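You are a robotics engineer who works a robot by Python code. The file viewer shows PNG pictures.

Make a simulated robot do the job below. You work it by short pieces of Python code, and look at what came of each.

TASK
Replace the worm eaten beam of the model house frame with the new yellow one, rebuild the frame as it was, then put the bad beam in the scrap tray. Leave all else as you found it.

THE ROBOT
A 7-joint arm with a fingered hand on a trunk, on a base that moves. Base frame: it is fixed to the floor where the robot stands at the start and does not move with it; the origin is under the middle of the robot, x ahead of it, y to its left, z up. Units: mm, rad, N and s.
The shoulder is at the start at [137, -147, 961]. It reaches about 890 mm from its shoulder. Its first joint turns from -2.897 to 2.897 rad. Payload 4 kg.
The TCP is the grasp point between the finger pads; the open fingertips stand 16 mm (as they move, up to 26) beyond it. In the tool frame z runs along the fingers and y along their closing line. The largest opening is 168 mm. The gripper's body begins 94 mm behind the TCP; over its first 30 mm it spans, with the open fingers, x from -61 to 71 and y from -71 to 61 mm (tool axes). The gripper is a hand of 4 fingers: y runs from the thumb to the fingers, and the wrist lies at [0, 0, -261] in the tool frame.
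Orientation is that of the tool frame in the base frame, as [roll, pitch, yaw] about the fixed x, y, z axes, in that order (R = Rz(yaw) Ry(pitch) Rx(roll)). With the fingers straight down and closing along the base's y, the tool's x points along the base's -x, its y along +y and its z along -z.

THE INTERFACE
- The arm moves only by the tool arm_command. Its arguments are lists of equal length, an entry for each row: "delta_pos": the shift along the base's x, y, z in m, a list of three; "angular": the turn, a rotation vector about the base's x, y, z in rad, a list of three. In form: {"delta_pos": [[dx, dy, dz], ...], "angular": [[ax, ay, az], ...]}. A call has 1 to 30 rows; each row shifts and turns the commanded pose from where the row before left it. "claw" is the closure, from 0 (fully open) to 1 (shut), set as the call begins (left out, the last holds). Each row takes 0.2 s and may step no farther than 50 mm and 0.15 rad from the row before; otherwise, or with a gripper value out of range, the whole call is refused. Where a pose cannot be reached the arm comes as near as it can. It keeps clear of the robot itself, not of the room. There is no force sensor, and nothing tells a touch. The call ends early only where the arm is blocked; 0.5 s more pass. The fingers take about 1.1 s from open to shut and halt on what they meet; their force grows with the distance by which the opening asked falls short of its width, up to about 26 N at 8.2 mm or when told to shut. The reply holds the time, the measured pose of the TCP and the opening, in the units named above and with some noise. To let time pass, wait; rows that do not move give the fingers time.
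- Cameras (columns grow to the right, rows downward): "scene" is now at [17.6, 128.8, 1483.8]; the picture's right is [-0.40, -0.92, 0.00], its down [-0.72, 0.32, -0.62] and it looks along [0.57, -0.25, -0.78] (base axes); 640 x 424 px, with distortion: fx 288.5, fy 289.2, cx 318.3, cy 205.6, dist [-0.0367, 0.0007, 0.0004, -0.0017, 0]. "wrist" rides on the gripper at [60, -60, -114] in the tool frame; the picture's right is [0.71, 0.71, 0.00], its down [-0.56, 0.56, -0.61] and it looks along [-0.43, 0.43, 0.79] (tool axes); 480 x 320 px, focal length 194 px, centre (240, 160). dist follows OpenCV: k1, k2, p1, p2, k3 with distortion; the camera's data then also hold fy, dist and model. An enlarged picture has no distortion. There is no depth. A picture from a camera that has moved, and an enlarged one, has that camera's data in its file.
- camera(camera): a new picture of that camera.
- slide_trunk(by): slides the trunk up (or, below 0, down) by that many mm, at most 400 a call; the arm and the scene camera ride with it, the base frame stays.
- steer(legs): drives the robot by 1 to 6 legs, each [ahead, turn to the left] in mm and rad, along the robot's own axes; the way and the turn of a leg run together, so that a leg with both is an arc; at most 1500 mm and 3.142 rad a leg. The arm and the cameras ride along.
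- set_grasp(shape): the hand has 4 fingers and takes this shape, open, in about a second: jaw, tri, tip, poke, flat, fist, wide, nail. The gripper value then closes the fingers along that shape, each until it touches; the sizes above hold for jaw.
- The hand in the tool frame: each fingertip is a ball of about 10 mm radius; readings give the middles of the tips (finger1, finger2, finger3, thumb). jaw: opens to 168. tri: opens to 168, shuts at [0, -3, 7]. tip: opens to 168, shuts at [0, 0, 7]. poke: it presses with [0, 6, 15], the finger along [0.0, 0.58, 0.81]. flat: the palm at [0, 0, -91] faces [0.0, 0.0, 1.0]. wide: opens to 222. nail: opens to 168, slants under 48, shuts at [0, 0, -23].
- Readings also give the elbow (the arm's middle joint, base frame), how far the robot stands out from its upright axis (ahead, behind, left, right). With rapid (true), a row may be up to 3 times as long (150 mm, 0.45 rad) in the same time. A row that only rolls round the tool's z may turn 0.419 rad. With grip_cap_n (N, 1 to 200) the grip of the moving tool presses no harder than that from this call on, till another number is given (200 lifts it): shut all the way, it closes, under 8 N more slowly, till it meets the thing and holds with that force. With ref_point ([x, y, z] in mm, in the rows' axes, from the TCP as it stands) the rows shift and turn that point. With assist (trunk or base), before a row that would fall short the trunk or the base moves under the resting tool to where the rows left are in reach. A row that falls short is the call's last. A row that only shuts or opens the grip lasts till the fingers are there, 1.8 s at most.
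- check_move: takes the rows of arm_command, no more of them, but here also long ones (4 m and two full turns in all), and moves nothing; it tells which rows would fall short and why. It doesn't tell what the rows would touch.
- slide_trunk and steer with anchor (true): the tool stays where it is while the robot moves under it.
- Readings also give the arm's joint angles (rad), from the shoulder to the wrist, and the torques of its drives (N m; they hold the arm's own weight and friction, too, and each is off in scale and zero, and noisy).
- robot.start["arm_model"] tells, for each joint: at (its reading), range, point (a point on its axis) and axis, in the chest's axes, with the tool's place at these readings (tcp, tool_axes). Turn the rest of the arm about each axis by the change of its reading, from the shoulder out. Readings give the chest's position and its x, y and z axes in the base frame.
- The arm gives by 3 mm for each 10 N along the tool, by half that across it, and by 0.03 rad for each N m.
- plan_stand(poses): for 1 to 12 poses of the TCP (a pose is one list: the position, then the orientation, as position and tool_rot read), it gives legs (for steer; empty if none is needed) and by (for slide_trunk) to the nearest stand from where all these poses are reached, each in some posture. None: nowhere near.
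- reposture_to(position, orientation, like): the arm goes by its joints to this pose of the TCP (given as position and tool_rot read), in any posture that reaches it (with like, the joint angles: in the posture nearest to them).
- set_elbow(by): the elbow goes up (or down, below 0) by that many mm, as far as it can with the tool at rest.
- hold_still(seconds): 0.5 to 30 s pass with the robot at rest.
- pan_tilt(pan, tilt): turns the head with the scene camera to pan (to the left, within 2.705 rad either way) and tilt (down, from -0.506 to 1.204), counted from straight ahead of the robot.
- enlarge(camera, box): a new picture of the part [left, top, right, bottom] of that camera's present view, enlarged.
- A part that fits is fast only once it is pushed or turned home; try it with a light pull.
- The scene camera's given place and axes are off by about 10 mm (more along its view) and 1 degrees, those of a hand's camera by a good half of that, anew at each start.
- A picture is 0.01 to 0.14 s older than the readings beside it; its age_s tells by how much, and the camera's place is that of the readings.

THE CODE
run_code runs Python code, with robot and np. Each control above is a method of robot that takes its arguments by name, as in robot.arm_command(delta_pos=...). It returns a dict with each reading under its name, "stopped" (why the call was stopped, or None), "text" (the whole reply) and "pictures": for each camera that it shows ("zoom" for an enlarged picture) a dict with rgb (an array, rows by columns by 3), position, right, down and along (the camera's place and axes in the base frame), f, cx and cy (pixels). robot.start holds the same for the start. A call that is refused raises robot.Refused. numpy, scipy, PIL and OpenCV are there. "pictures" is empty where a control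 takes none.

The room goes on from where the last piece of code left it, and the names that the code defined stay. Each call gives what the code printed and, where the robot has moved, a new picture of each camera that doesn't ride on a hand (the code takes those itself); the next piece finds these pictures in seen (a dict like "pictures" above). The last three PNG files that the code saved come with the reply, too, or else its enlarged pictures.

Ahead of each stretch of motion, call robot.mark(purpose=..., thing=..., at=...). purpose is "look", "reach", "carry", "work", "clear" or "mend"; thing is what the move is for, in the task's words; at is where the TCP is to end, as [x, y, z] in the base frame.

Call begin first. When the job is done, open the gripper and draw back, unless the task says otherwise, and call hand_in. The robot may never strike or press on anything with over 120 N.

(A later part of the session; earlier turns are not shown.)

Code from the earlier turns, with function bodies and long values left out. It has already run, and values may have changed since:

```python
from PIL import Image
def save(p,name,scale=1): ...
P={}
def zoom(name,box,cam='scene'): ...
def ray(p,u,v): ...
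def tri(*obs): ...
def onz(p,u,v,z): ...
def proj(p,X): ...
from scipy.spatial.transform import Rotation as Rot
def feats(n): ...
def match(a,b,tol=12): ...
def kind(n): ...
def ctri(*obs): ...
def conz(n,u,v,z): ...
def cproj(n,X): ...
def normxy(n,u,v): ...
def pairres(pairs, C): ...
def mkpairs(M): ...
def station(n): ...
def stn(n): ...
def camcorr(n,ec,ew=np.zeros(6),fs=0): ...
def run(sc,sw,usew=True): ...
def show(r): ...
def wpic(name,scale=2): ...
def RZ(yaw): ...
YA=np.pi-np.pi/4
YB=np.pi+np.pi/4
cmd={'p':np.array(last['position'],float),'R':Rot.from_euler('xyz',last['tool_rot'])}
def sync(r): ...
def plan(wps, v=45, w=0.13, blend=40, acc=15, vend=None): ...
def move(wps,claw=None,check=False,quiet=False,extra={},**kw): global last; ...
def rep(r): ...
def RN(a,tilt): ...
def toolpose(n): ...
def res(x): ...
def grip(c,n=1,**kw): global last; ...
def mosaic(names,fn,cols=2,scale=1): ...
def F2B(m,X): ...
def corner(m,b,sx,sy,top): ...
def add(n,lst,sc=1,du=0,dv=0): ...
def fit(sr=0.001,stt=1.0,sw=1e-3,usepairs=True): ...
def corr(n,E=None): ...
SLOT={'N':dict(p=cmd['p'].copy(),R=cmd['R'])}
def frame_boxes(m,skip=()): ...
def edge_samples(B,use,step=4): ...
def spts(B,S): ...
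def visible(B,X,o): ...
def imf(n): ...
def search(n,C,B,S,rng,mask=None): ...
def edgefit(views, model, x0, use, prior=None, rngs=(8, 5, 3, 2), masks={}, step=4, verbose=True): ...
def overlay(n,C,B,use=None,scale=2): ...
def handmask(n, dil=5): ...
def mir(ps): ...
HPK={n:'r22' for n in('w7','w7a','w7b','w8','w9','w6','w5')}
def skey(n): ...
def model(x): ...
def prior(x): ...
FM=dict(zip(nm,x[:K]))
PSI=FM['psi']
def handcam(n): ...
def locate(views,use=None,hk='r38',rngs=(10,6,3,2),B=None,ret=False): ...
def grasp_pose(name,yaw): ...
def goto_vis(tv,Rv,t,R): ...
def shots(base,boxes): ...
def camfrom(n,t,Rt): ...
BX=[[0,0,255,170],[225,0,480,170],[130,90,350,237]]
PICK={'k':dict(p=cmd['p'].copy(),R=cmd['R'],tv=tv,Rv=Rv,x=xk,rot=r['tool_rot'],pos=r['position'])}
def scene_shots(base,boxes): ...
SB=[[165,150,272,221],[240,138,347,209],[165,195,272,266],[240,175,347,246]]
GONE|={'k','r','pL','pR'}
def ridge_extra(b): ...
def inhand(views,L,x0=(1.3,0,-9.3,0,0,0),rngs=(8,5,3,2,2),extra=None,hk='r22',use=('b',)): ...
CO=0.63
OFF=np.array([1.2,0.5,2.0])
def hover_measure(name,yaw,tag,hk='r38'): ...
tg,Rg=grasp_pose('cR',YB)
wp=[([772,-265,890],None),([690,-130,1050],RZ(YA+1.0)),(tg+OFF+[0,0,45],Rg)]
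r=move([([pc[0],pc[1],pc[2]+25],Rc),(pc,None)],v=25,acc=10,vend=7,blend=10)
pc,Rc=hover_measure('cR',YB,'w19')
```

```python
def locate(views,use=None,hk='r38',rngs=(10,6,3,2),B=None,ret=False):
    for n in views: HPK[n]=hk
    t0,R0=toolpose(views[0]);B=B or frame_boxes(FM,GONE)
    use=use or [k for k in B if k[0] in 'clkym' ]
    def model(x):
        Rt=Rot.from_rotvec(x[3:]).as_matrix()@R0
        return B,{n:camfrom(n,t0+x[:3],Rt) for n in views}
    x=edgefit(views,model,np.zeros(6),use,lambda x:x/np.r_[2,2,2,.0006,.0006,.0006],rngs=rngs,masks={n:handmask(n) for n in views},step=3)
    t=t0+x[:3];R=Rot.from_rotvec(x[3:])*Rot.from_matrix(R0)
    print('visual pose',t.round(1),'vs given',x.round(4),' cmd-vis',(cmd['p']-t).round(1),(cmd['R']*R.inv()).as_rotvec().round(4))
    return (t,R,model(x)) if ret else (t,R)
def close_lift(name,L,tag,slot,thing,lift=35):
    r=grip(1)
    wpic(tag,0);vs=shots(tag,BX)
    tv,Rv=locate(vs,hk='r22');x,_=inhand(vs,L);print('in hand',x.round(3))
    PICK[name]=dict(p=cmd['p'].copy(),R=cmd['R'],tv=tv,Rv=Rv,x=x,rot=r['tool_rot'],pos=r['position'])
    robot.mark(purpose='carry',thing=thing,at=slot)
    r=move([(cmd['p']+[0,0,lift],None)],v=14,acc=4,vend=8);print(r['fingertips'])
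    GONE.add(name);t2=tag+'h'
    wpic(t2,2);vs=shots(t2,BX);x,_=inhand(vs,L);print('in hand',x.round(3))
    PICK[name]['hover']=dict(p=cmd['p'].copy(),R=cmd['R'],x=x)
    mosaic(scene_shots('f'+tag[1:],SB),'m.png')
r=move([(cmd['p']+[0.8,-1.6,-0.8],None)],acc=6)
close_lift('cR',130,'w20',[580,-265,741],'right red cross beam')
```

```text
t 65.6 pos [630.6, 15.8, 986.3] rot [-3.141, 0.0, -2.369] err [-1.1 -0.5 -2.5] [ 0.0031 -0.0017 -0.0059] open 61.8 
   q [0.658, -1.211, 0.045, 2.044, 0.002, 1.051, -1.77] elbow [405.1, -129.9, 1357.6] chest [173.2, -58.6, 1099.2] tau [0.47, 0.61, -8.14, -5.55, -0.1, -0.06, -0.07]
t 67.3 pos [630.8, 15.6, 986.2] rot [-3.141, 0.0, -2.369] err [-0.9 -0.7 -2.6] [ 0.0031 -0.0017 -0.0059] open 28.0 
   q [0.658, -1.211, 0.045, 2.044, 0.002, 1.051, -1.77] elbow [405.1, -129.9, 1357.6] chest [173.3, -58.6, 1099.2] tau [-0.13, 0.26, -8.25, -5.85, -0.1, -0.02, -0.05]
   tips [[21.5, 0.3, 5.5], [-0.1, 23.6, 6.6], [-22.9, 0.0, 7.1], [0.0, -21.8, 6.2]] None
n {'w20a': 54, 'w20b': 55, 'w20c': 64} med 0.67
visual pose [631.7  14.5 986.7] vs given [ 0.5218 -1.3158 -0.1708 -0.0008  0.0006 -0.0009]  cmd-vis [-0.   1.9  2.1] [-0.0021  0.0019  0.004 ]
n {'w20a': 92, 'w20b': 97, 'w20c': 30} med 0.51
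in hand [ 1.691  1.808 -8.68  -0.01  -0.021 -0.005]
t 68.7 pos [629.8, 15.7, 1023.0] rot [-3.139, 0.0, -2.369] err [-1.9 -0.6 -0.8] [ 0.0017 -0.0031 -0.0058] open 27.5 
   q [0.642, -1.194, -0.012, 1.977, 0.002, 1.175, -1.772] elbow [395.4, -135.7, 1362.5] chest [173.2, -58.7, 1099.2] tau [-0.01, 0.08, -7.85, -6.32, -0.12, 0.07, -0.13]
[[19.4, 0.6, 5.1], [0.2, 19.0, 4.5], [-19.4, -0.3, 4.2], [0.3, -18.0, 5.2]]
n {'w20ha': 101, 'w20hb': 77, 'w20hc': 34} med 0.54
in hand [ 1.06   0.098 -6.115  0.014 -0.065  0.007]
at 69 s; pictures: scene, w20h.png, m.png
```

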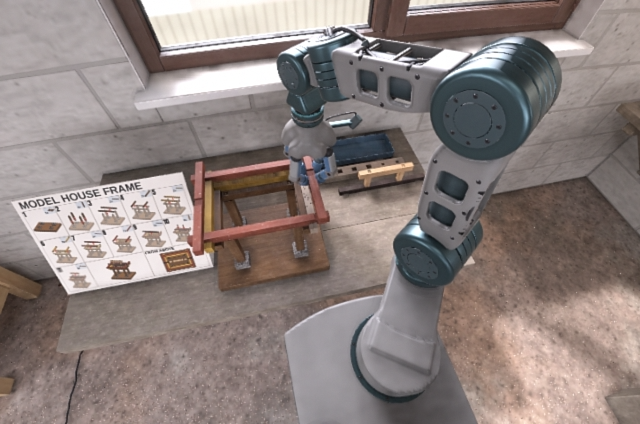

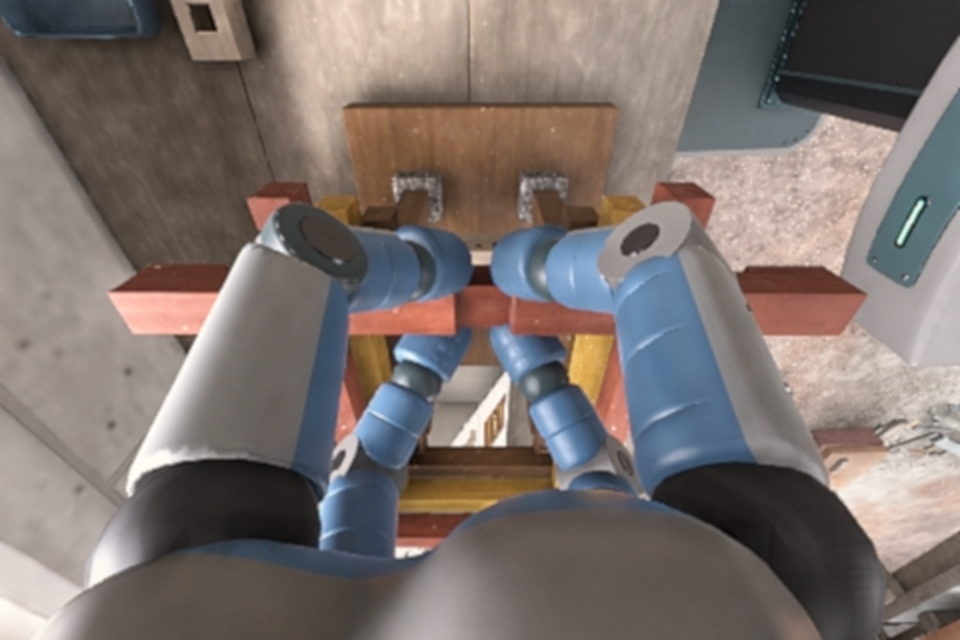

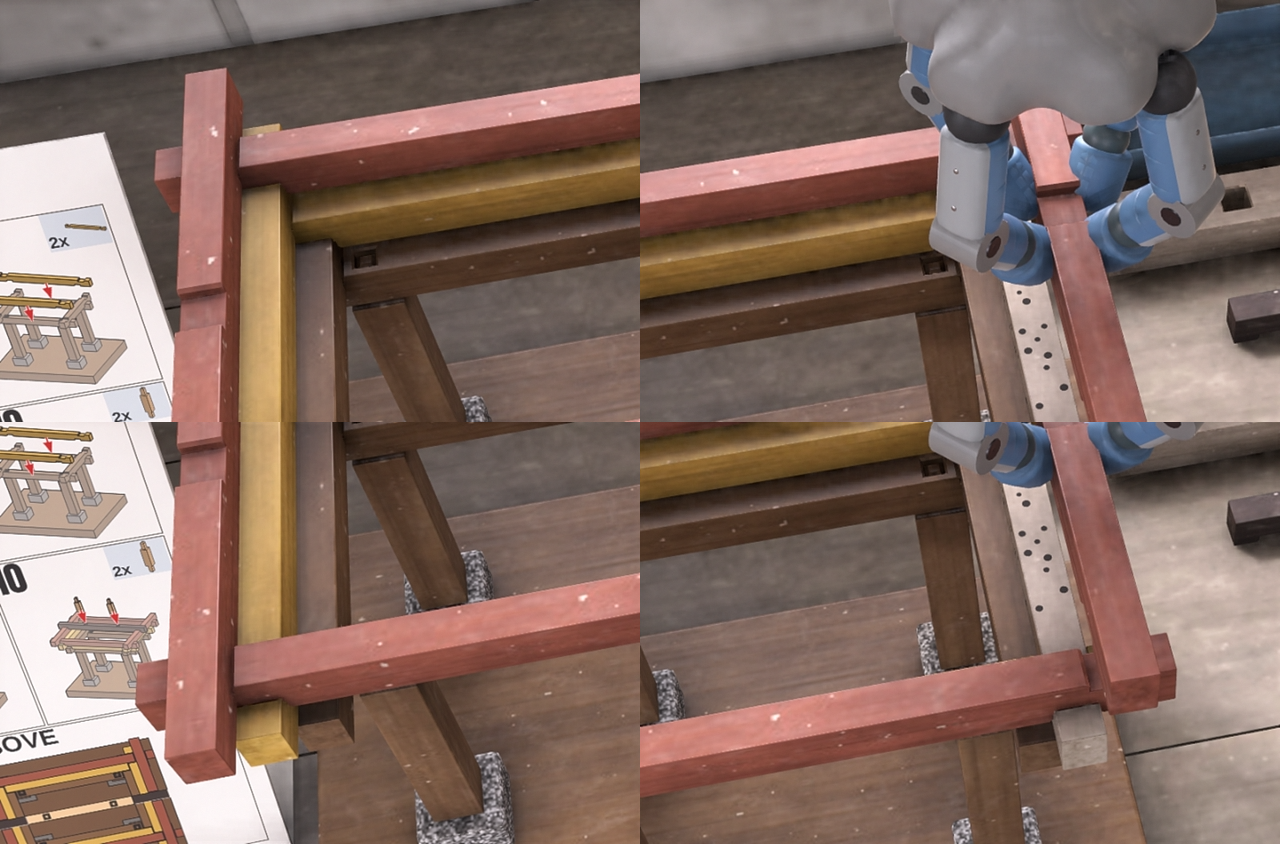

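```python
Rp=Rot.from_rotvec([0,0,-PSI])*cmd['R']
wp=[([610,-120,1040],None),([580,-265,900],Rp),([580,-265,753],None)]
r=move(wp,blend=[60,60],vend=10,extra=dict(grip_cap_n=8));print(r['fingertips'])
wpic('w21');vs=shots('w21',BX);x,(B,C)=inhand(vs,130,x0=(1.3,0,-7,0,0,0));print('in hand',x.round(3),toolpose('w21')[0])
mosaic([overlay(n,C[n],B,scale=1.3) for n in vs],'m.png')
```

```text
t 72.0 pos [580.7, -266.3, 751.2] rot [-3.137, -0.001, -2.357] err [ 0.7 -1.3 -1.8] [-0.0004 -0.0038 -0.0029] open 27.5 
   q [1.232, -1.028, 0.668, 2.238, 0.003, 0.23, -2.538] elbow [480.8, -246.5, 1281.9] chest [173.1, -58.7, 1099.2] tau [0.49, -0.11, -11.82, -2.34, 0.05, -0.13, -0.04]
[[20.4, 0.1, 5.2], [0.8, 20.1, 4.9], [-20.9, 0.1, 4.8], [0.3, -19.4, 5.1]]
n {'w21a': 99, 'w21b': 79, 'w21c': 35} med 0.57
in hand [ 0.752  0.075 -6.371  0.013 -0.038  0.002] [ 580.99752224 -266.96256995  750.79307598]
at 72 s; pictures: scene, w21.png, m.png
```

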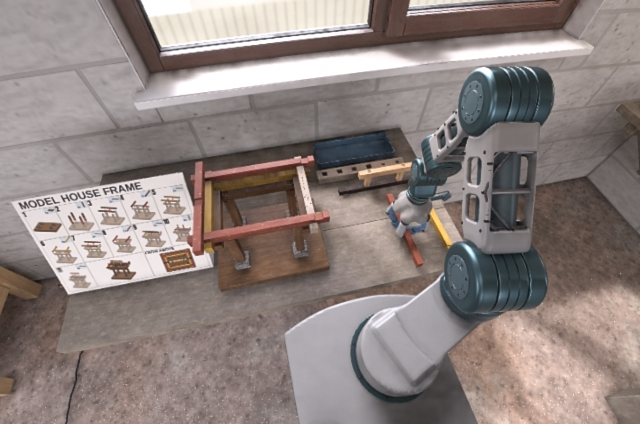

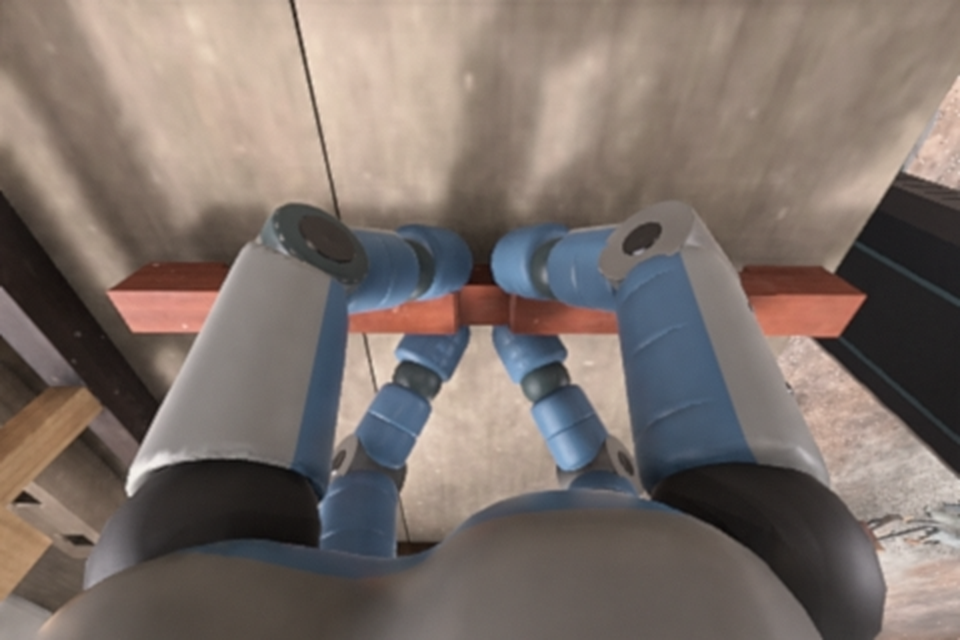

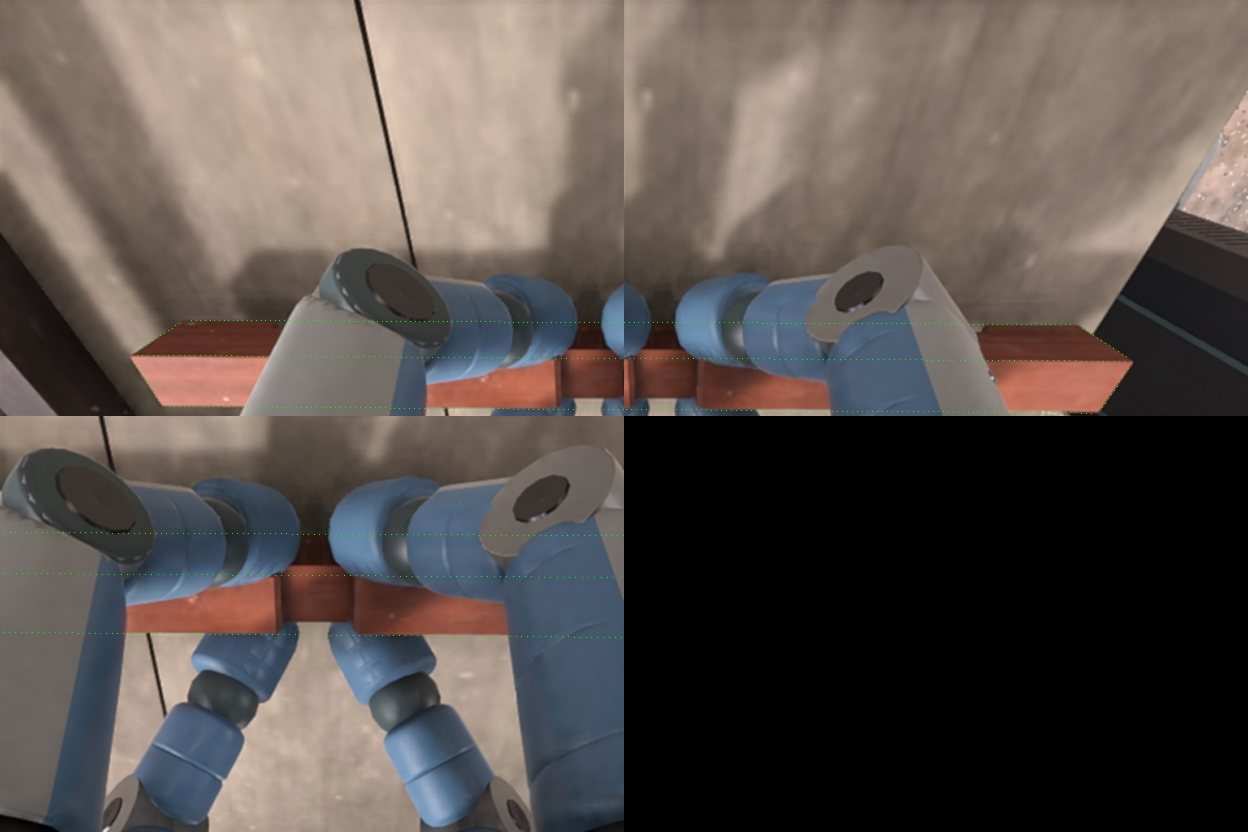

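```python
def set_down(name,z,thing,tag):
    r=move([([cmd['p'][0],cmd['p'][1],z],None)],acc=5)
    SLOT[name]=dict(p=cmd['p'].copy(),R=cmd['R'])
    robot.mark(purpose='clear',thing=thing,at=[cmd['p'][0],cmd['p'][1],800])
    r=grip(CO);wpic(tag,0);SLOT[name]['tag']=tag;SLOT[name]['given']=toolpose(tag)[0];print(toolpose(tag)[0]);shots(tag,BX)
set_down('cR',741,'right red cross beam','w22')
tg,Rg=grasp_pose('cL',YB)
robot.mark(purpose='reach',thing='left red cross beam',at=tg.round().tolist())
wp=[([580,-265,830],None),([615,-130,1050],None),(tg+[1,1.5,2]+[0,0,45],Rg)]
move(wp,check=True,blend=[50,80])
r=move(wp,blend=[50,80])
pc,Rc=hover_measure('cL',YB,'w23');save(P['w22'],'w22.png',1.5)
```

```text
t 73.1 pos [579.2, -264.3, 738.3] rot [-3.137, -0.001, -2.357] err [-0.8  0.7 -2.7] [-0.0004 -0.0038 -0.0029] open 27.1 
   q [1.229, -1.026, 0.714, 2.231, 0.003, 0.192, -2.536] elbow [487.6, -245.5, 1272.7] chest [173.1, -58.7, 1099.2] tau [-0.51, -0.18, -11.97, -2.39, 0.05, -0.15, -0.03]
t 74.2 pos [579.3, -264.8, 738.8] rot [-3.137, -0.001, -2.357] err [-0.7  0.2 -2.2] [-0.0004 -0.0038 -0.0029] open 64.2 
   q [1.23, -1.026, 0.712, 2.231, 0.003, 0.194, -2.538] elbow [487.6, -245.5, 1272.7] chest [173.2, -58.7, 1099.2] tau [-0.1, 0.14, -11.71, -2.02, 0.01, -0.01, -0.05]
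   tips [[40.1, 0.2, 5.9], [0.4, 41.1, 5.5], [-41.0, 0.3, 6.4], [-0.7, -40.1, 6.2]] None
[ 580.83965607 -265.76242106  739.29389298]
20 every row is in reach
fingertips at the last pose, as now bent (base frame): [[607.0, 258.0, 1026.0], [607.0, 315.0, 1026.0], [665.0, 315.0, 1027.0], [664.0, 257.0, 1027.0]]
t 78.7 pos [635.6, 287.8, 1032.8] rot [-3.141, 0.0, -2.366] err [ 0.4  1.8 -1.4] [-0.0004 -0.0004 -0.0007] open 63.8 
   q [0.091, -1.051, 0.414, 1.389, 0.003, 1.339, -1.365] elbow [478.3, 48.7, 1323.3] chest [174.0, -56.9, 1100.2] tau [0.27, -0.35, -13.27, -6.3, 0.01, -0.05, -0.05]
n {'w23a': 168, 'w23b': 165, 'w23c': 43} med 0.62
visual pose [ 635.2  285.2 1033.2] vs given [ 0.5222 -1.1138 -0.7997 -0.0002 -0.0001  0.0007]  cmd-vis [-0.   0.8  1. ] [-0.0005  0.0005  0.0015]
to target [ -1.   -0.7 -46. ] [-0.0005  0.0005  0.0015]
at 79 s; pictures: scene, m.png, w22.png
```

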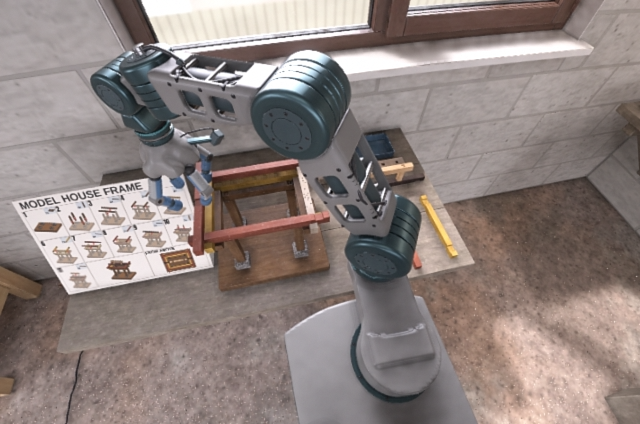

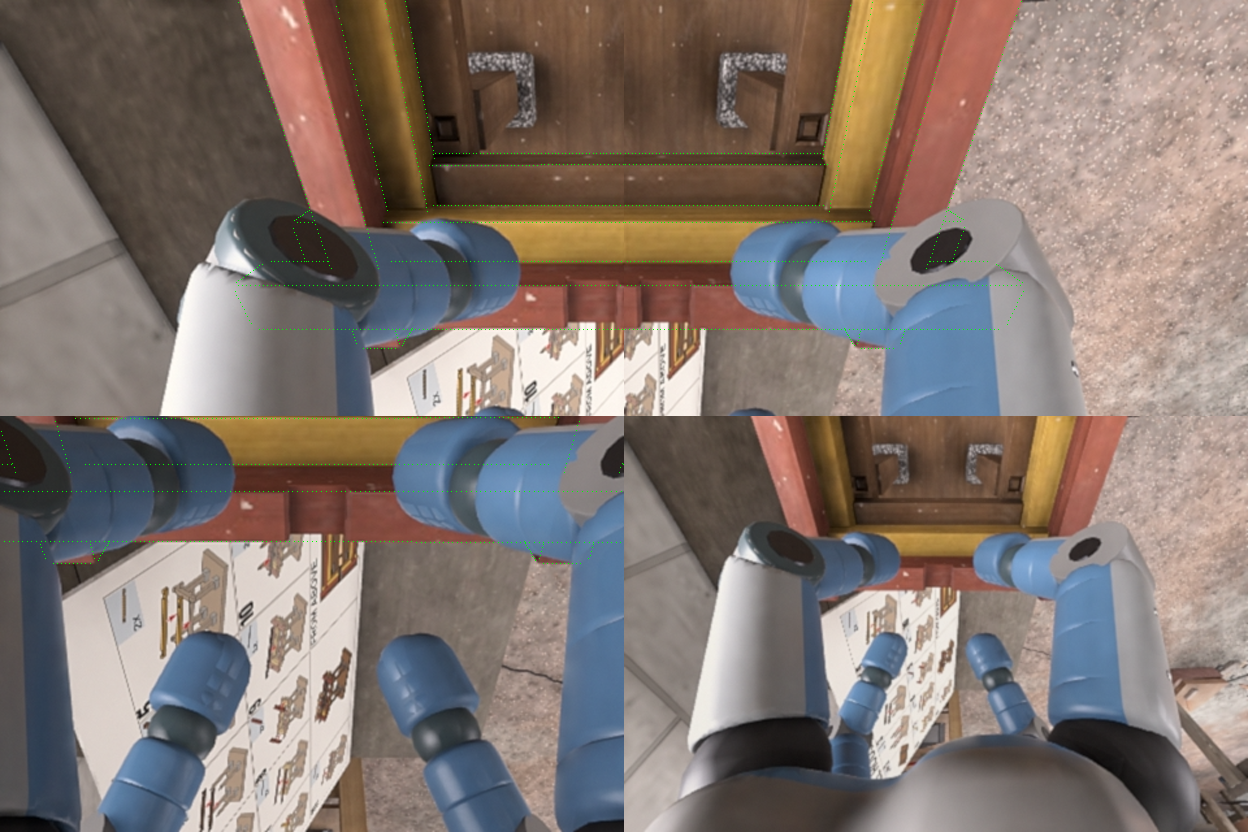

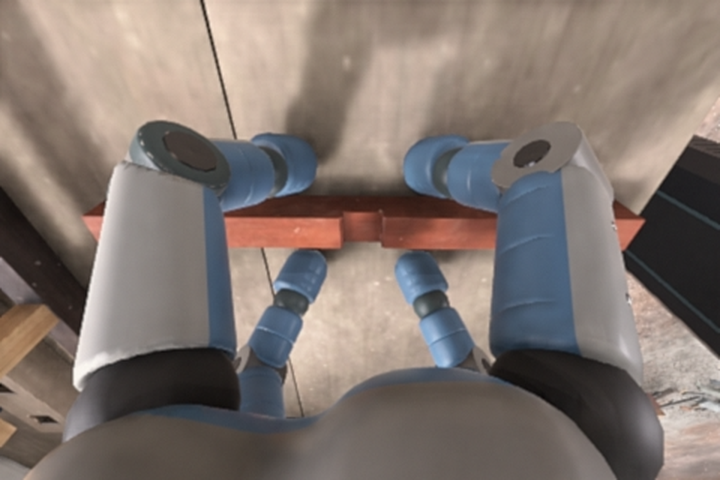

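```python
pc=pc+[0,0,1.0]
r=move([([pc[0],pc[1],pc[2]+25],Rc),(pc,None)],v=25,acc=10,vend=7,blend=10)
pc,Rc=hover_measure('cL',YB,'w24')
d=pc-cmd['p']
if abs(d[1])<1.3 and abs(d[0])<3 and abs(d[2]+1)<2: close_lift('cL',130,'w25',[580,-205,741],'left red cross beam')
```

```text
t 80.1 pos [635.6, 285.1, 987.7] rot [3.14, 0.0, -2.366] err [ 1.4 -0.3 -1.5] [ 0.0016  0.0007 -0.0023] open 63.8 
   q [0.143, -1.115, 0.473, 1.456, 0.002, 1.213, -1.354] elbow [479.3, 52.8, 1313.0] chest [173.0, -58.7, 1098.5] tau [-0.21, -0.23, -13.28, -5.84, -0.08, -0.08, -0.01]
n {'w24a': 148, 'w24b': 151, 'w24c': 103} med 0.77
visual pose [635.5 284.  987.4] vs given [ 0.4488 -0.2559 -0.1116  0.0009 -0.0001  0.0009]  cmd-vis [-1.3  1.3  1.9] [-0.0009 -0.0001  0.0023]
to target [-1.3  0.5 -0.2] [-0.0005 -0.0005  0.0007]
t 82.0 pos [635.4, 285.1, 987.9] rot [-3.141, 0.0, -2.366] err [ 1.2 -0.3 -1.3] [ 0.     -0.0009 -0.0023] open 33.9 
   q [0.143, -1.115, 0.473, 1.456, 0.003, 1.213, -1.354] elbow [479.3, 52.8, 1313.0] chest [173.0, -58.8, 1098.5] tau [-0.14, 0.23, -13.51, -6.05, -0.06, -0.18, -0.01]
   tips [[22.4, 0.2, 7.3], [-0.3, 35.1, 6.0], [-25.7, 0.2, 6.9], [-0.2, -23.8, 6.5]] None
n {'w25a': 180, 'w25b': 175, 'w25c': 76} med 0.57
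visual pose [635.  284.1 987.3] vs given [ 0.1205 -0.0727 -0.3862  0.0012 -0.0004  0.0013]  cmd-vis [-0.8  1.2  2. ] [-0.0013  0.0004  0.0009]
n {'w25a': 94, 'w25b': 100, 'w25c': 35} med 0.64
in hand [ 2.041  1.758 -9.236 -0.007 -0.014 -0.005]
t 83.5 pos [631.8, 286.0, 1023.0] rot [3.14, 0.001, -2.366] err [-2.4  0.6 -1.2] [ 0.0023 -0.0001 -0.0023] open 31.6 
   q [0.113, -1.084, 0.424, 1.401, 0.003, 1.314, -1.356] elbow [476.5, 45.4, 1322.4] chest [173.0, -58.7, 1098.5] tau [-0.17, -0.06, -13.08, -6.55, 0.01, 0.1, -0.05]
[[21.0, 0.1, 4.9], [0.3, 26.7, 3.9], [-23.9, -0.1, 6.4], [0.3, -20.5, 5.5]]
n {'w25ha': 102, 'w25hb': 72, 'w25hc': 36} med 0.58
in hand [ 2.88   0.768 -9.072 -0.022  0.018 -0.026]
at 83 s; pictures: scene, w25h.png, m.png
```

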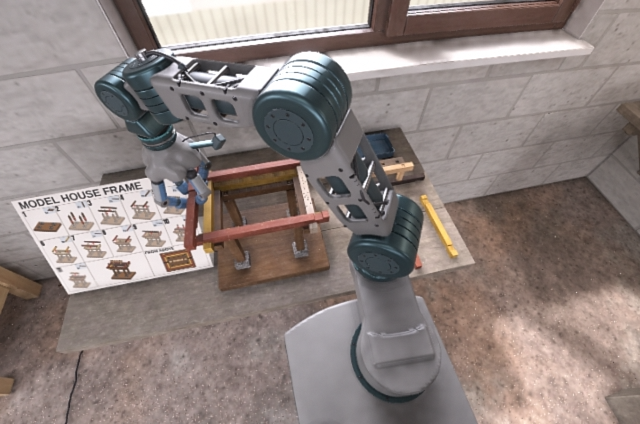

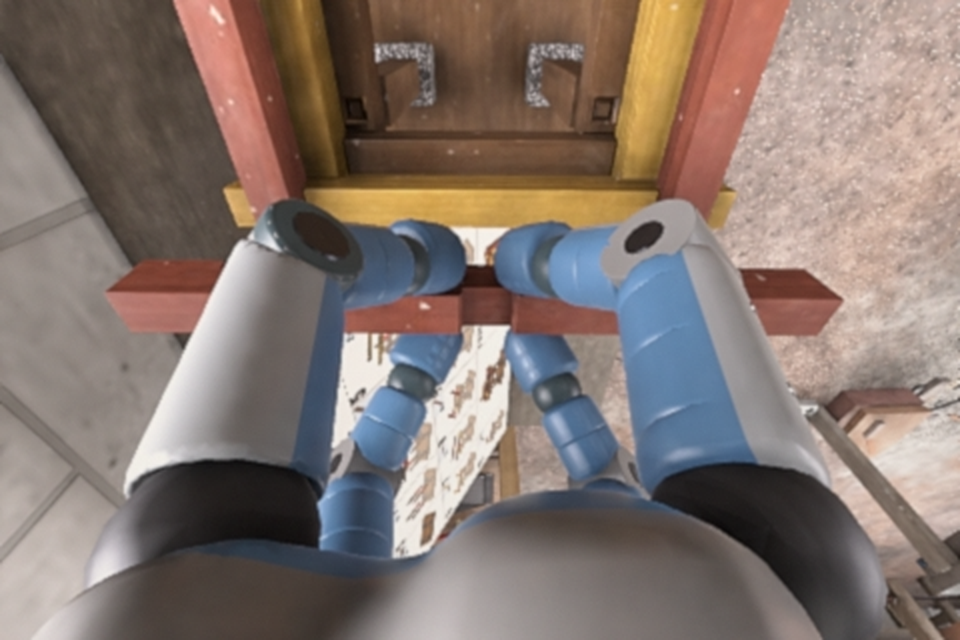

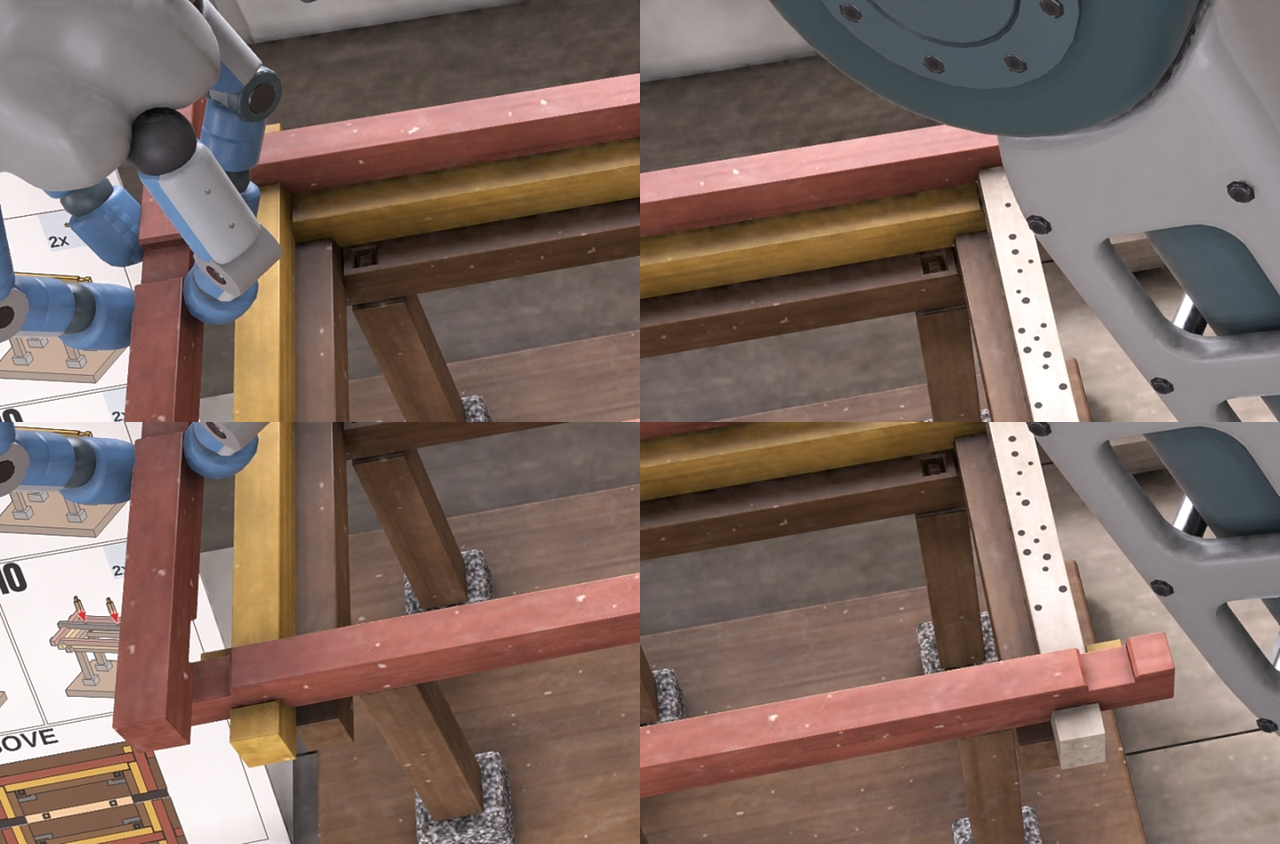

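```python
Rp=Rot.from_rotvec([0,0,-PSI])*cmd['R']
wp=[([625,200,1050],None),([595,-130,1045],None),([580,-205,900],Rp),([580,-205,755],None)]
r=move(wp,blend=[40,70,60],vend=10,extra=dict(grip_cap_n=13));print(r['fingertips'])
wpic('w26');vs=shots('w26',BX);x,(B,C)=inhand(vs,130,x0=(1.3,0,-8,0,0,0));print('in hand',x.round(3),toolpose('w26')[0])
```

```text
t 88.0 pos [579.1, -205.7, 754.0] rot [3.14, 0.003, -2.357] err [-0.9 -0.7 -1. ] [ 0.0037 -0.0015 -0.0024] open 31.2 
   q [1.127, -1.098, 0.62, 2.334, -0.002, 0.185, -2.361] elbow [491.2, -207.0, 1288.8] chest [173.2, -59.1, 1095.9] tau [0.26, 0.11, -11.33, -1.81, 0.04, -0.09, -0.05]
[[19.7, -0.4, 5.6], [-0.7, 26.2, 3.0], [-22.9, 0.2, 5.7], [-0.8, -21.2, 4.7]]
n {'w26a': 102, 'w26b': 69, 'w26c': 35} med 0.6
in hand [ 2.868 -0.544 -8.718 -0.011 -0.006 -0.021] [ 579.52618765 -206.2710674   753.83188899]
at 88 s; pictures: scene, w26.png
```

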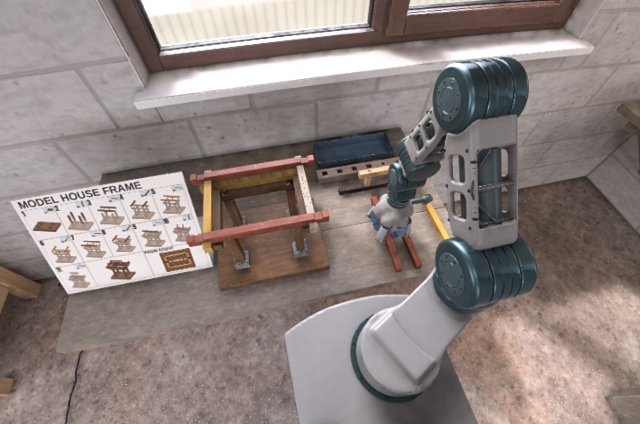

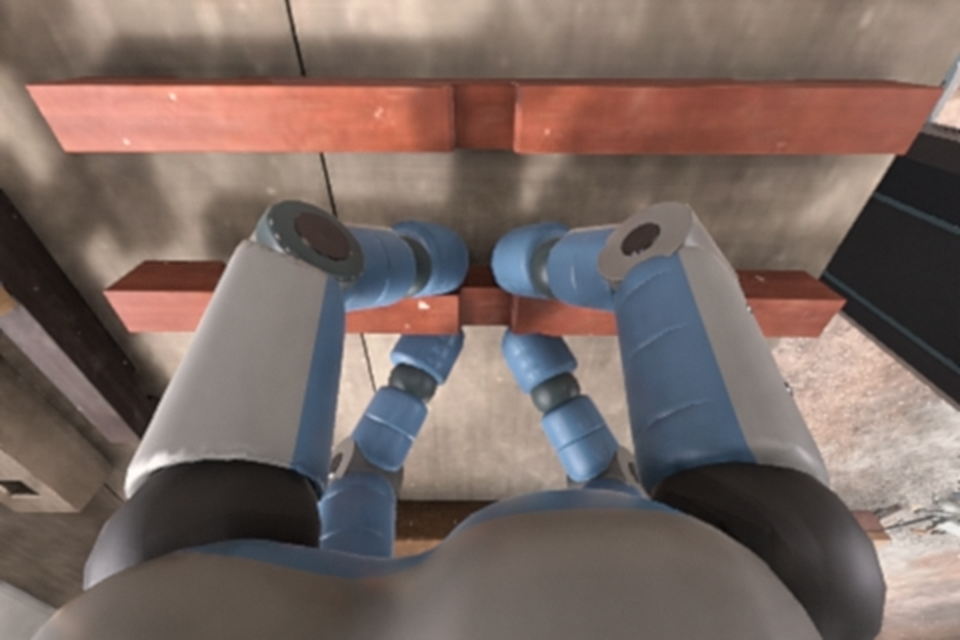

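```python
set_down('cL',741.2,'left red cross beam','w27')
tg,Rg=grasp_pose('lB',YA)
robot.mark(purpose='reach',thing='back red long beam',at=tg.round().tolist())
wp=[([580,-205,830],None),([660,-110,1040],RZ(YA+0.7)),(tg+[0,0,65],Rg),(tg+[0.5,1,2]+[0,0,42],None)]
move(wp,check=True,blend=[50,80,20])
r=move(wp,blend=[50,80,20],vend=10)
pc,Rc=hover_measure('lB',YA,'w28');save(P['w27'],'w27.png',1.5)
```

```text
t 89.1 pos [579.0, -205.3, 740.0] rot [3.141, 0.004, -2.358] err [-1.  -0.3 -1.2] [ 0.0037 -0.0029 -0.0034] open 31.5 
   q [1.121, -1.093, 0.674, 2.318, -0.002, 0.148, -2.36] elbow [503.5, -205.1, 1277.5] chest [173.1, -59.2, 1095.9] tau [-0.18, 0.13, -10.67, -1.55, 0.01, -0.01, 0.0]
t 90.4 pos [579.0, -205.3, 739.9] rot [3.141, 0.004, -2.358] err [-1.  -0.3 -1.3] [ 0.0037 -0.0029 -0.0034] open 62.3 
   q [1.122, -1.094, 0.674, 2.32, -0.002, 0.147, -2.36] elbow [503.5, -205.1, 1277.5] chest [173.1, -59.2, 1095.9] tau [-0.16, -0.01, -10.9, -1.92, 0.01, -0.05, -0.04]
   tips [[41.5, 0.0, 6.7], [-0.1, 40.4, 7.3], [-41.5, 0.1, 6.1], [0.6, -41.5, 7.1]] None
[ 580.24822665 -205.69396971  739.5400658 ]
18 every row is in reach
fingertips at the last pose, as now bent (base frame): [[693.0, 180.0, 1010.0], [751.0, 180.0, 1010.0], [751.0, 122.0, 1010.0], [693.0, 122.0, 1010.0]]
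t 94.3 pos [721.9, 151.5, 1019.3] rot [-3.136, 0.002, 2.348] err [-0.3  0.5  0.1] [-0.0054  0.0026  0.0009] open 62.1 
   q [0.206, -0.815, 0.342, 1.543, 0.007, 1.264, -0.152] elbow [493.4, -12.8, 1333.2] chest [173.7, -57.2, 1098.3] tau [0.74, -0.37, -12.4, -6.06, -0.09, -0.04, -0.06]
n {'w28a': 160, 'w28b': 169, 'w28c': 53} med 0.7
visual pose [ 723.3  150.5 1017.9] vs given [-0.7286 -0.3949 -0.2745  0.0005  0.0011  0.0006]  cmd-vis [-1.2  0.5  1.3] [ 0.0066 -0.0052  0.0006]
to target [ -1.7  -0.5 -42.7] [ 0.0066 -0.0052  0.0006]
at 94 s; pictures: scene, m.png, w27.png
```

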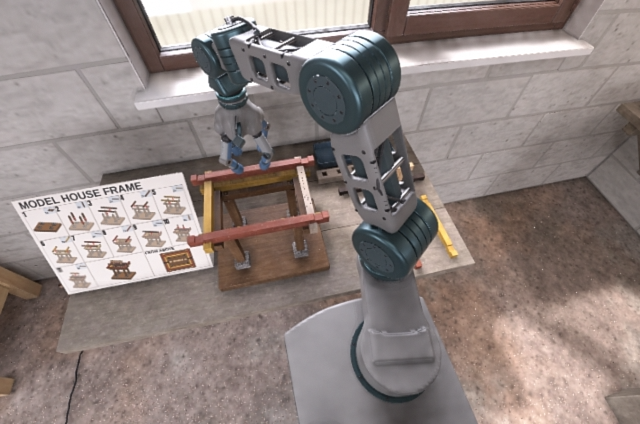

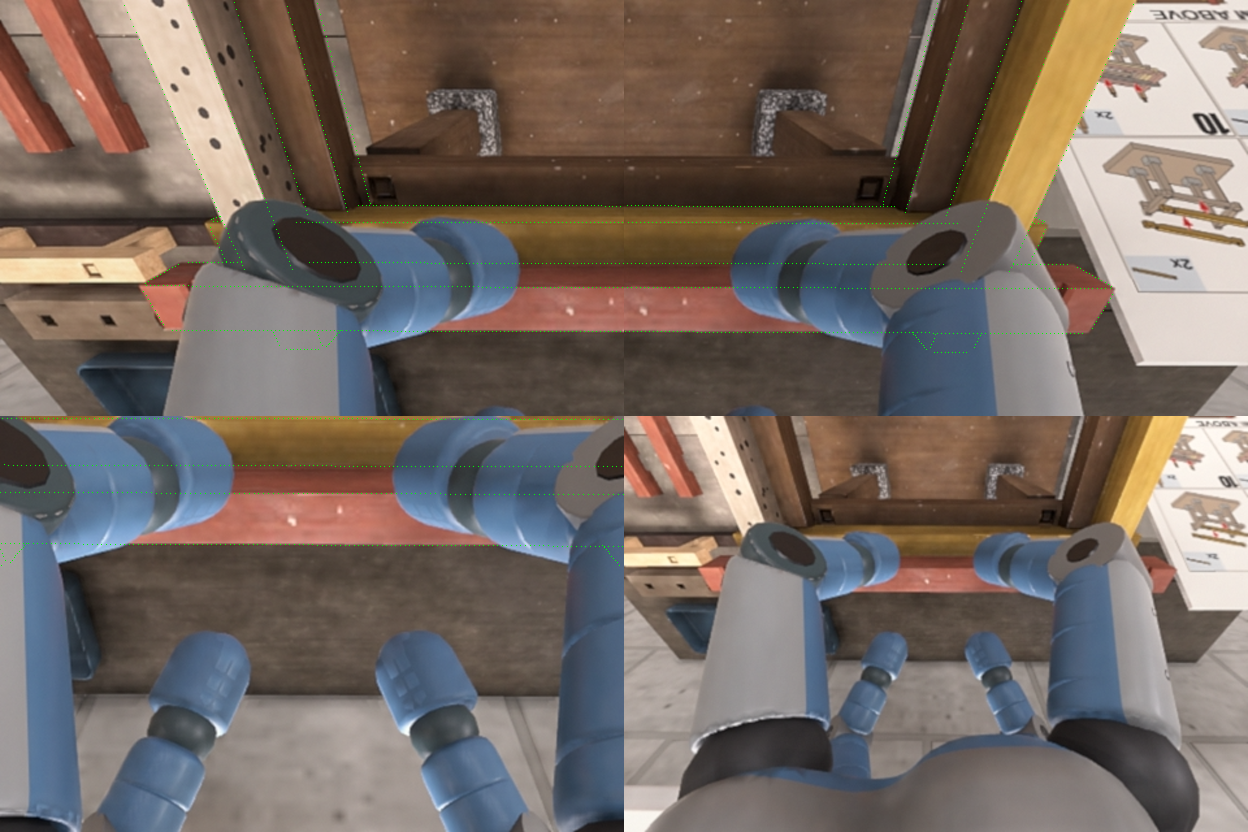

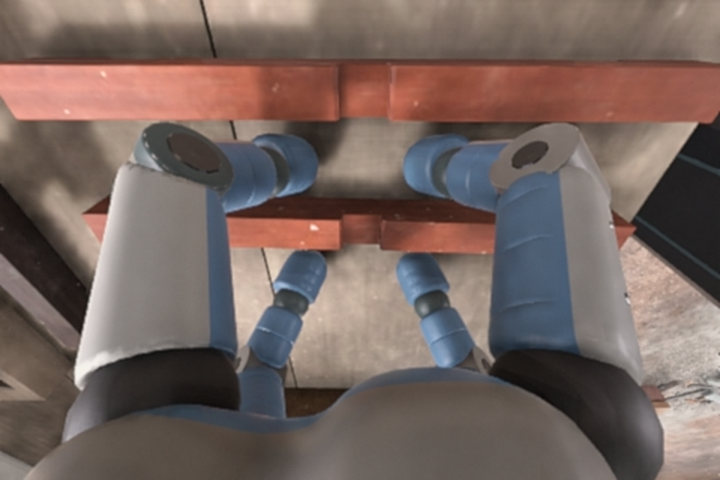

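```python
def half(Rc,k=(0.5,0.5,1)): return Rot.from_rotvec((Rc*cmd['R'].inv()).as_rotvec()*k)*cmd['R']
def descend_take(name,yaw,L,pc,Rc,tags,slot,thing):
    pc=pc+[0,0,1.0]
    move([([pc[0],pc[1],pc[2]+25],half(Rc)),(pc,None)],v=25,acc=10,vend=7,blend=10)
    pc,Rc=hover_measure(name,yaw,tags[0]);d=pc-cmd['p'];i=0 if yaw==YA else 1
    if abs(d[i])<1.4 and abs(d[1-i])<3 and abs(d[2]+1)<2.2: close_lift(name,L,tags[1],slot,thing)
    else: print('NOT CLOSED',d)
    return pc,Rc
pc,Rc=descend_take('lB',YA,160,pc,Rc,('w29','w30'),[585,-145,741],'back red long beam')
```

```text
t 95.8 pos [719.4, 152.5, 976.6] rot [3.141, -0.005, 2.348] err [-1.1  1.9 -0.9] [0.0007 0.0057 0.0003] open 62.1 
   q [0.271, -0.895, 0.398, 1.613, -0.007, 1.129, -0.122] elbow [500.4, -16.4, 1327.2] chest [174.7, -58.3, 1099.3] tau [0.14, 0.38, -12.73, -5.8, -0.13, -0.06, -0.02]
n {'w29a': 160, 'w29b': 160, 'w29c': 110} med 0.66
visual pose [720.3 151.  976.1] vs given [ 0.9801 -0.3306 -1.0994  0.0012  0.0003  0.001 ]  cmd-vis [ 0.2 -0.4  1.4] [-0.     -0.0061 -0.0007]
to target [ 1.4 -0.9 -0.9] [-0.0033 -0.0035 -0.0012]
NOT CLOSED [ 1.40585155 -0.92425318 -0.92845895]
at 96 s; pictures: scene, m.png
```

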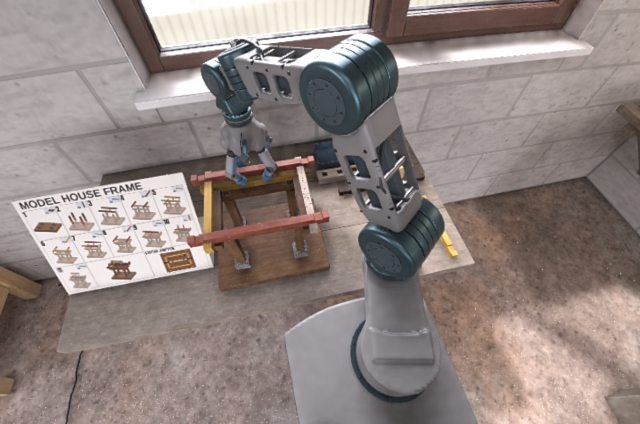

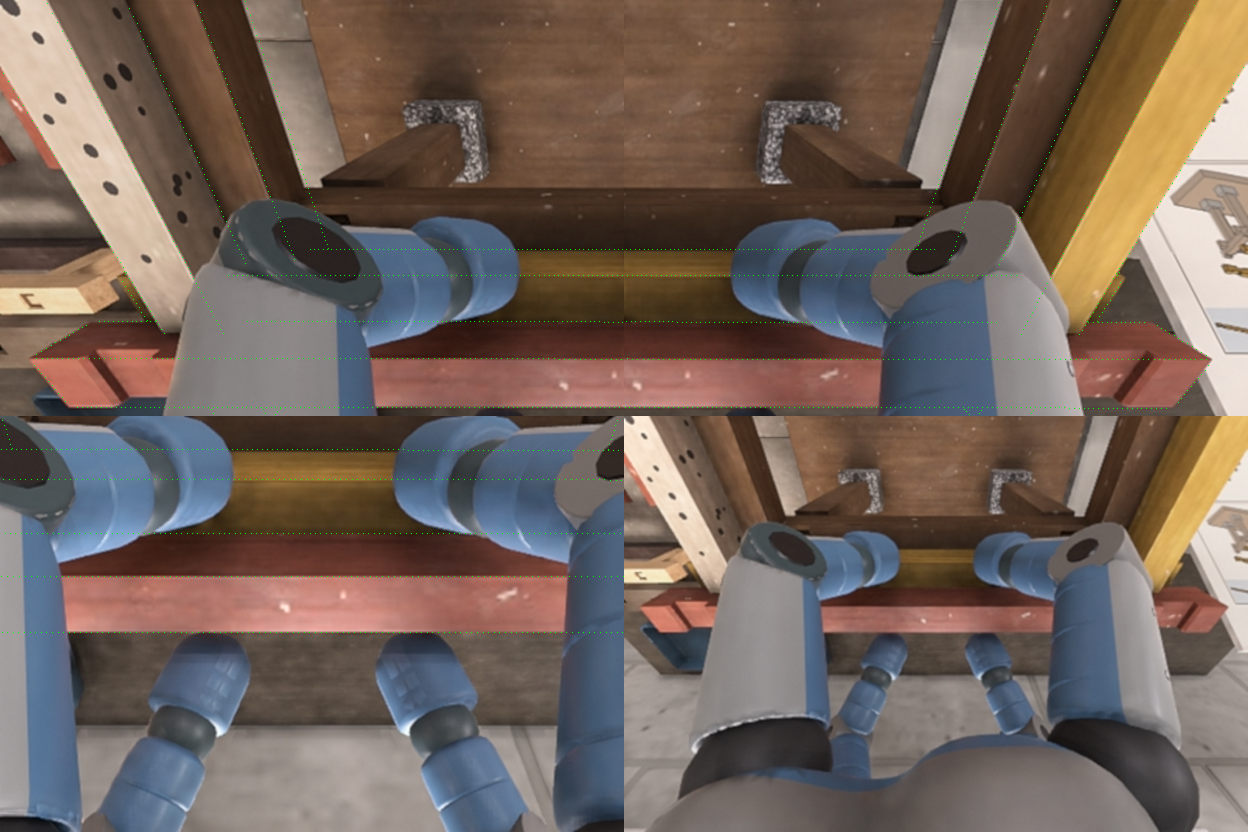

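```python
close_lift('lB',160,'w30',[585,-145,741],'back red long beam')
```

```text
t 97.5 pos [719.3, 152.3, 976.3] rot [3.141, -0.005, 2.348] err [-1.2  1.7 -1.2] [0.0007 0.0057 0.0003] open 26.2 
   q [0.271, -0.894, 0.398, 1.614, -0.009, 1.129, -0.122] elbow [500.4, -16.4, 1327.2] chest [174.7, -58.5, 1099.3] tau [-0.01, 0.18, -12.49, -6.08, -0.06, -0.15, -0.02]
   tips [[21.4, 0.7, 7.1], [0.4, 25.5, 5.9], [-26.1, 0.6, 5.9], [-0.8, -19.8, 7.4]] None
n {'w30a': 177, 'w30b': 174, 'w30c': 76} med 0.55
visual pose [719.8 150.9 975.9] vs given [ 0.5219 -0.3292 -0.983   0.0012  0.0005  0.0009]  cmd-vis [ 0.7 -0.3  1.6] [-0.0004 -0.0068 -0.0006]
n {'w30a': 146, 'w30b': 139, 'w30c': 50} med 0.28
in hand [ 3.254 -0.749 -9.779 -0.006 -0.01  -0.002]
t 98.9 pos [720.6, 150.9, 1011.4] rot [3.142, -0.004, 2.349] err [ 0.1  0.3 -1.1] [-0.0007  0.0057  0.0013] open 25.8 
   q [0.25, -0.866, 0.353, 1.555, -0.012, 1.234, -0.126] elbow [495.6, -18.8, 1334.7] chest [174.7, -58.5, 1099.3] tau [-0.33, 0.31, -12.33, -6.68, 0.0, 0.13, -0.08]
[[18.8, -0.5, 6.1], [0.4, 25.7, 5.6], [-25.0, 0.8, 5.8], [0.3, -19.3, 6.0]]
n {'w30ha': 111, 'w30hb': 99, 'w30hc': 52} med 0.27
in hand [ 3.448 -1.437 -8.906  0.003 -0.006  0.004]
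at 99 s; pictures: scene, w30h.png, m.png
```

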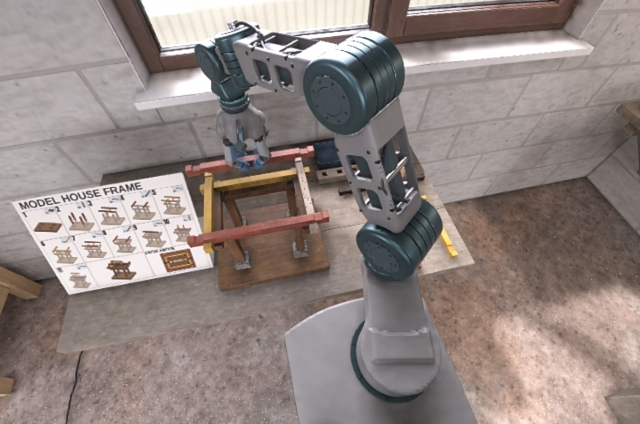

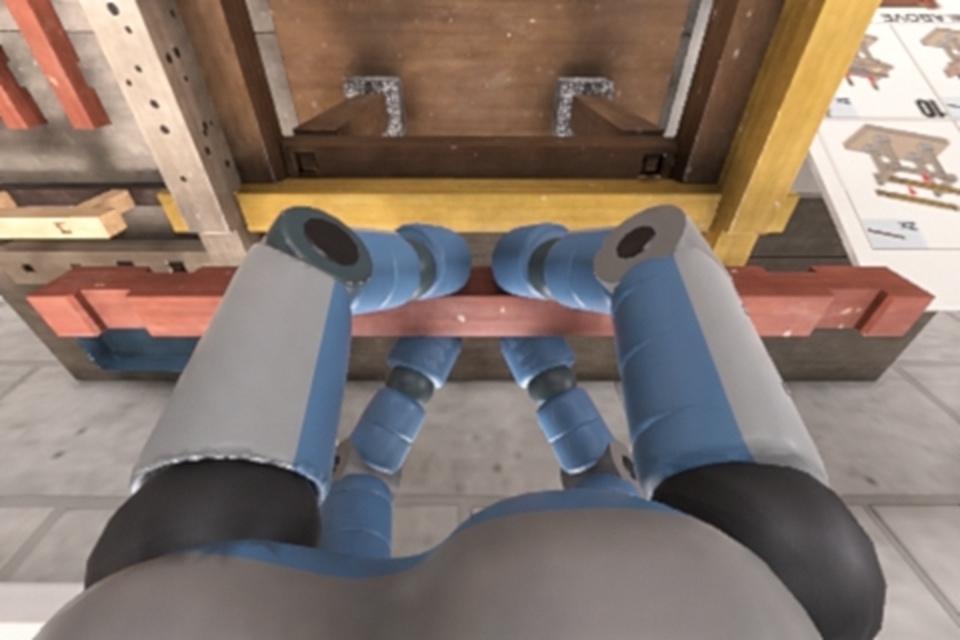

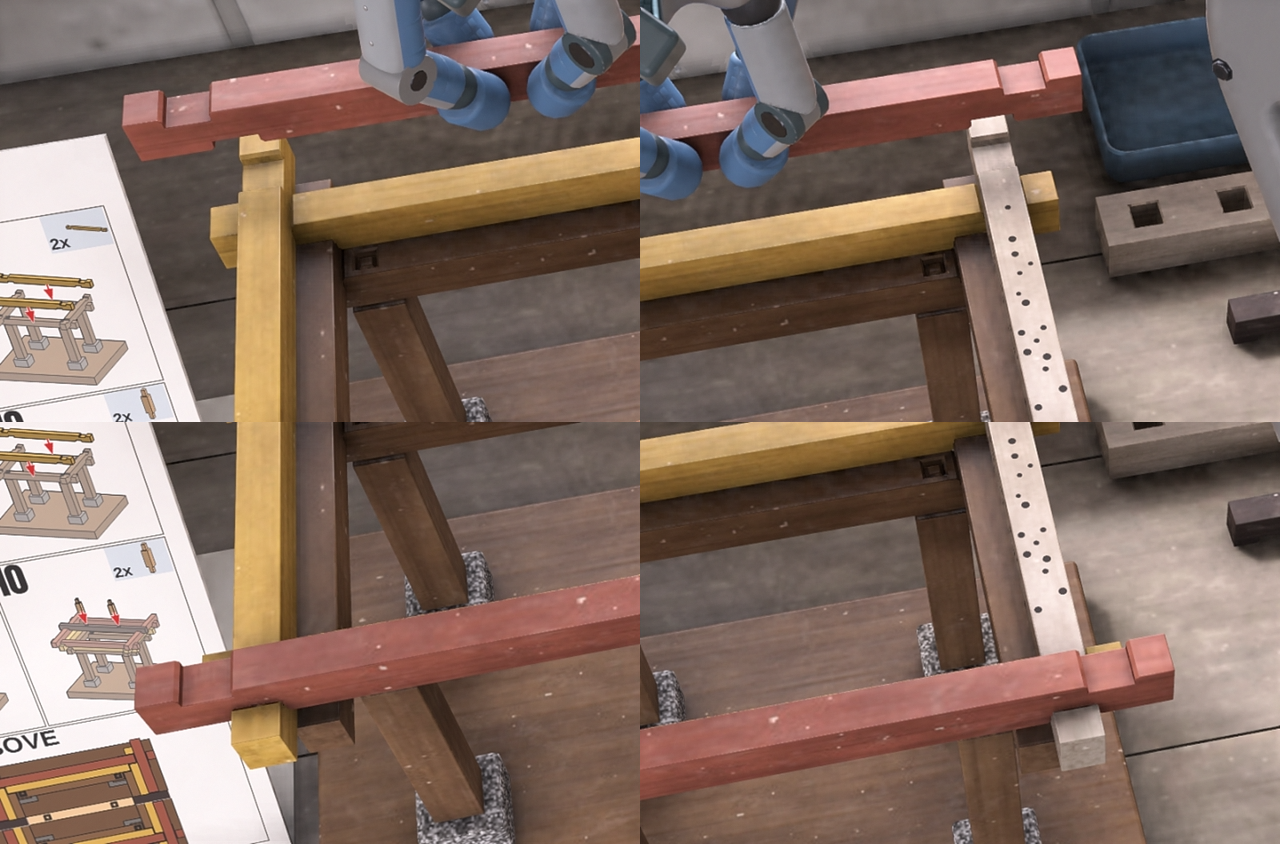

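```python
Rp=RZ(YB)
wp=[([715,120,1030],None),([650,-135,1030],RZ(YB-0.15)),([582,-147,880],Rp),([582,-147,754],None)]
move(wp,check=True,blend=[20,60,50])
r=move(wp,blend=[20,60,50],vend=10);print(r['fingertips'])
wpic('w31');vs=shots('w31',BX);x,(B,C)=inhand(vs,160,x0=(3,-1,-9,0,0,0));print('in hand',x.round(3),toolpose('w31')[0])
```

```text
21 every row is in reach
fingertips at the last pose, as now bent (base frame): [[569.0, -160.0, 746.0], [565.0, -129.0, 746.0], [600.0, -129.0, 746.0], [596.0, -160.0, 746.0]]
t 103.6 pos [584.5, -146.1, 752.4] rot [-3.138, -0.002, -2.364] err [ 2.5  0.9 -1.6] [-0.004  -0.0011 -0.0078] open 25.1 
   q [1.038, -1.213, 0.635, 2.339, 0.005, 0.168, -2.154] elbow [501.2, -162.8, 1288.3] chest [174.3, -58.1, 1100.8] tau [0.1, 0.08, -10.58, -1.6, 0.06, -0.07, -0.02]
[[19.3, -0.7, 5.6], [0.9, 24.1, 6.1], [-25.0, 0.8, 5.8], [0.3, -19.3, 6.0]]
n {'w31a': 101, 'w31b': 132, 'w31c': 50} med 0.45
in hand [ 3.182  1.032 -9.043 -0.012 -0.024 -0.   ] [ 584.26943456 -147.30388678  752.08915681]
at 104 s; pictures: scene, w31.png
```

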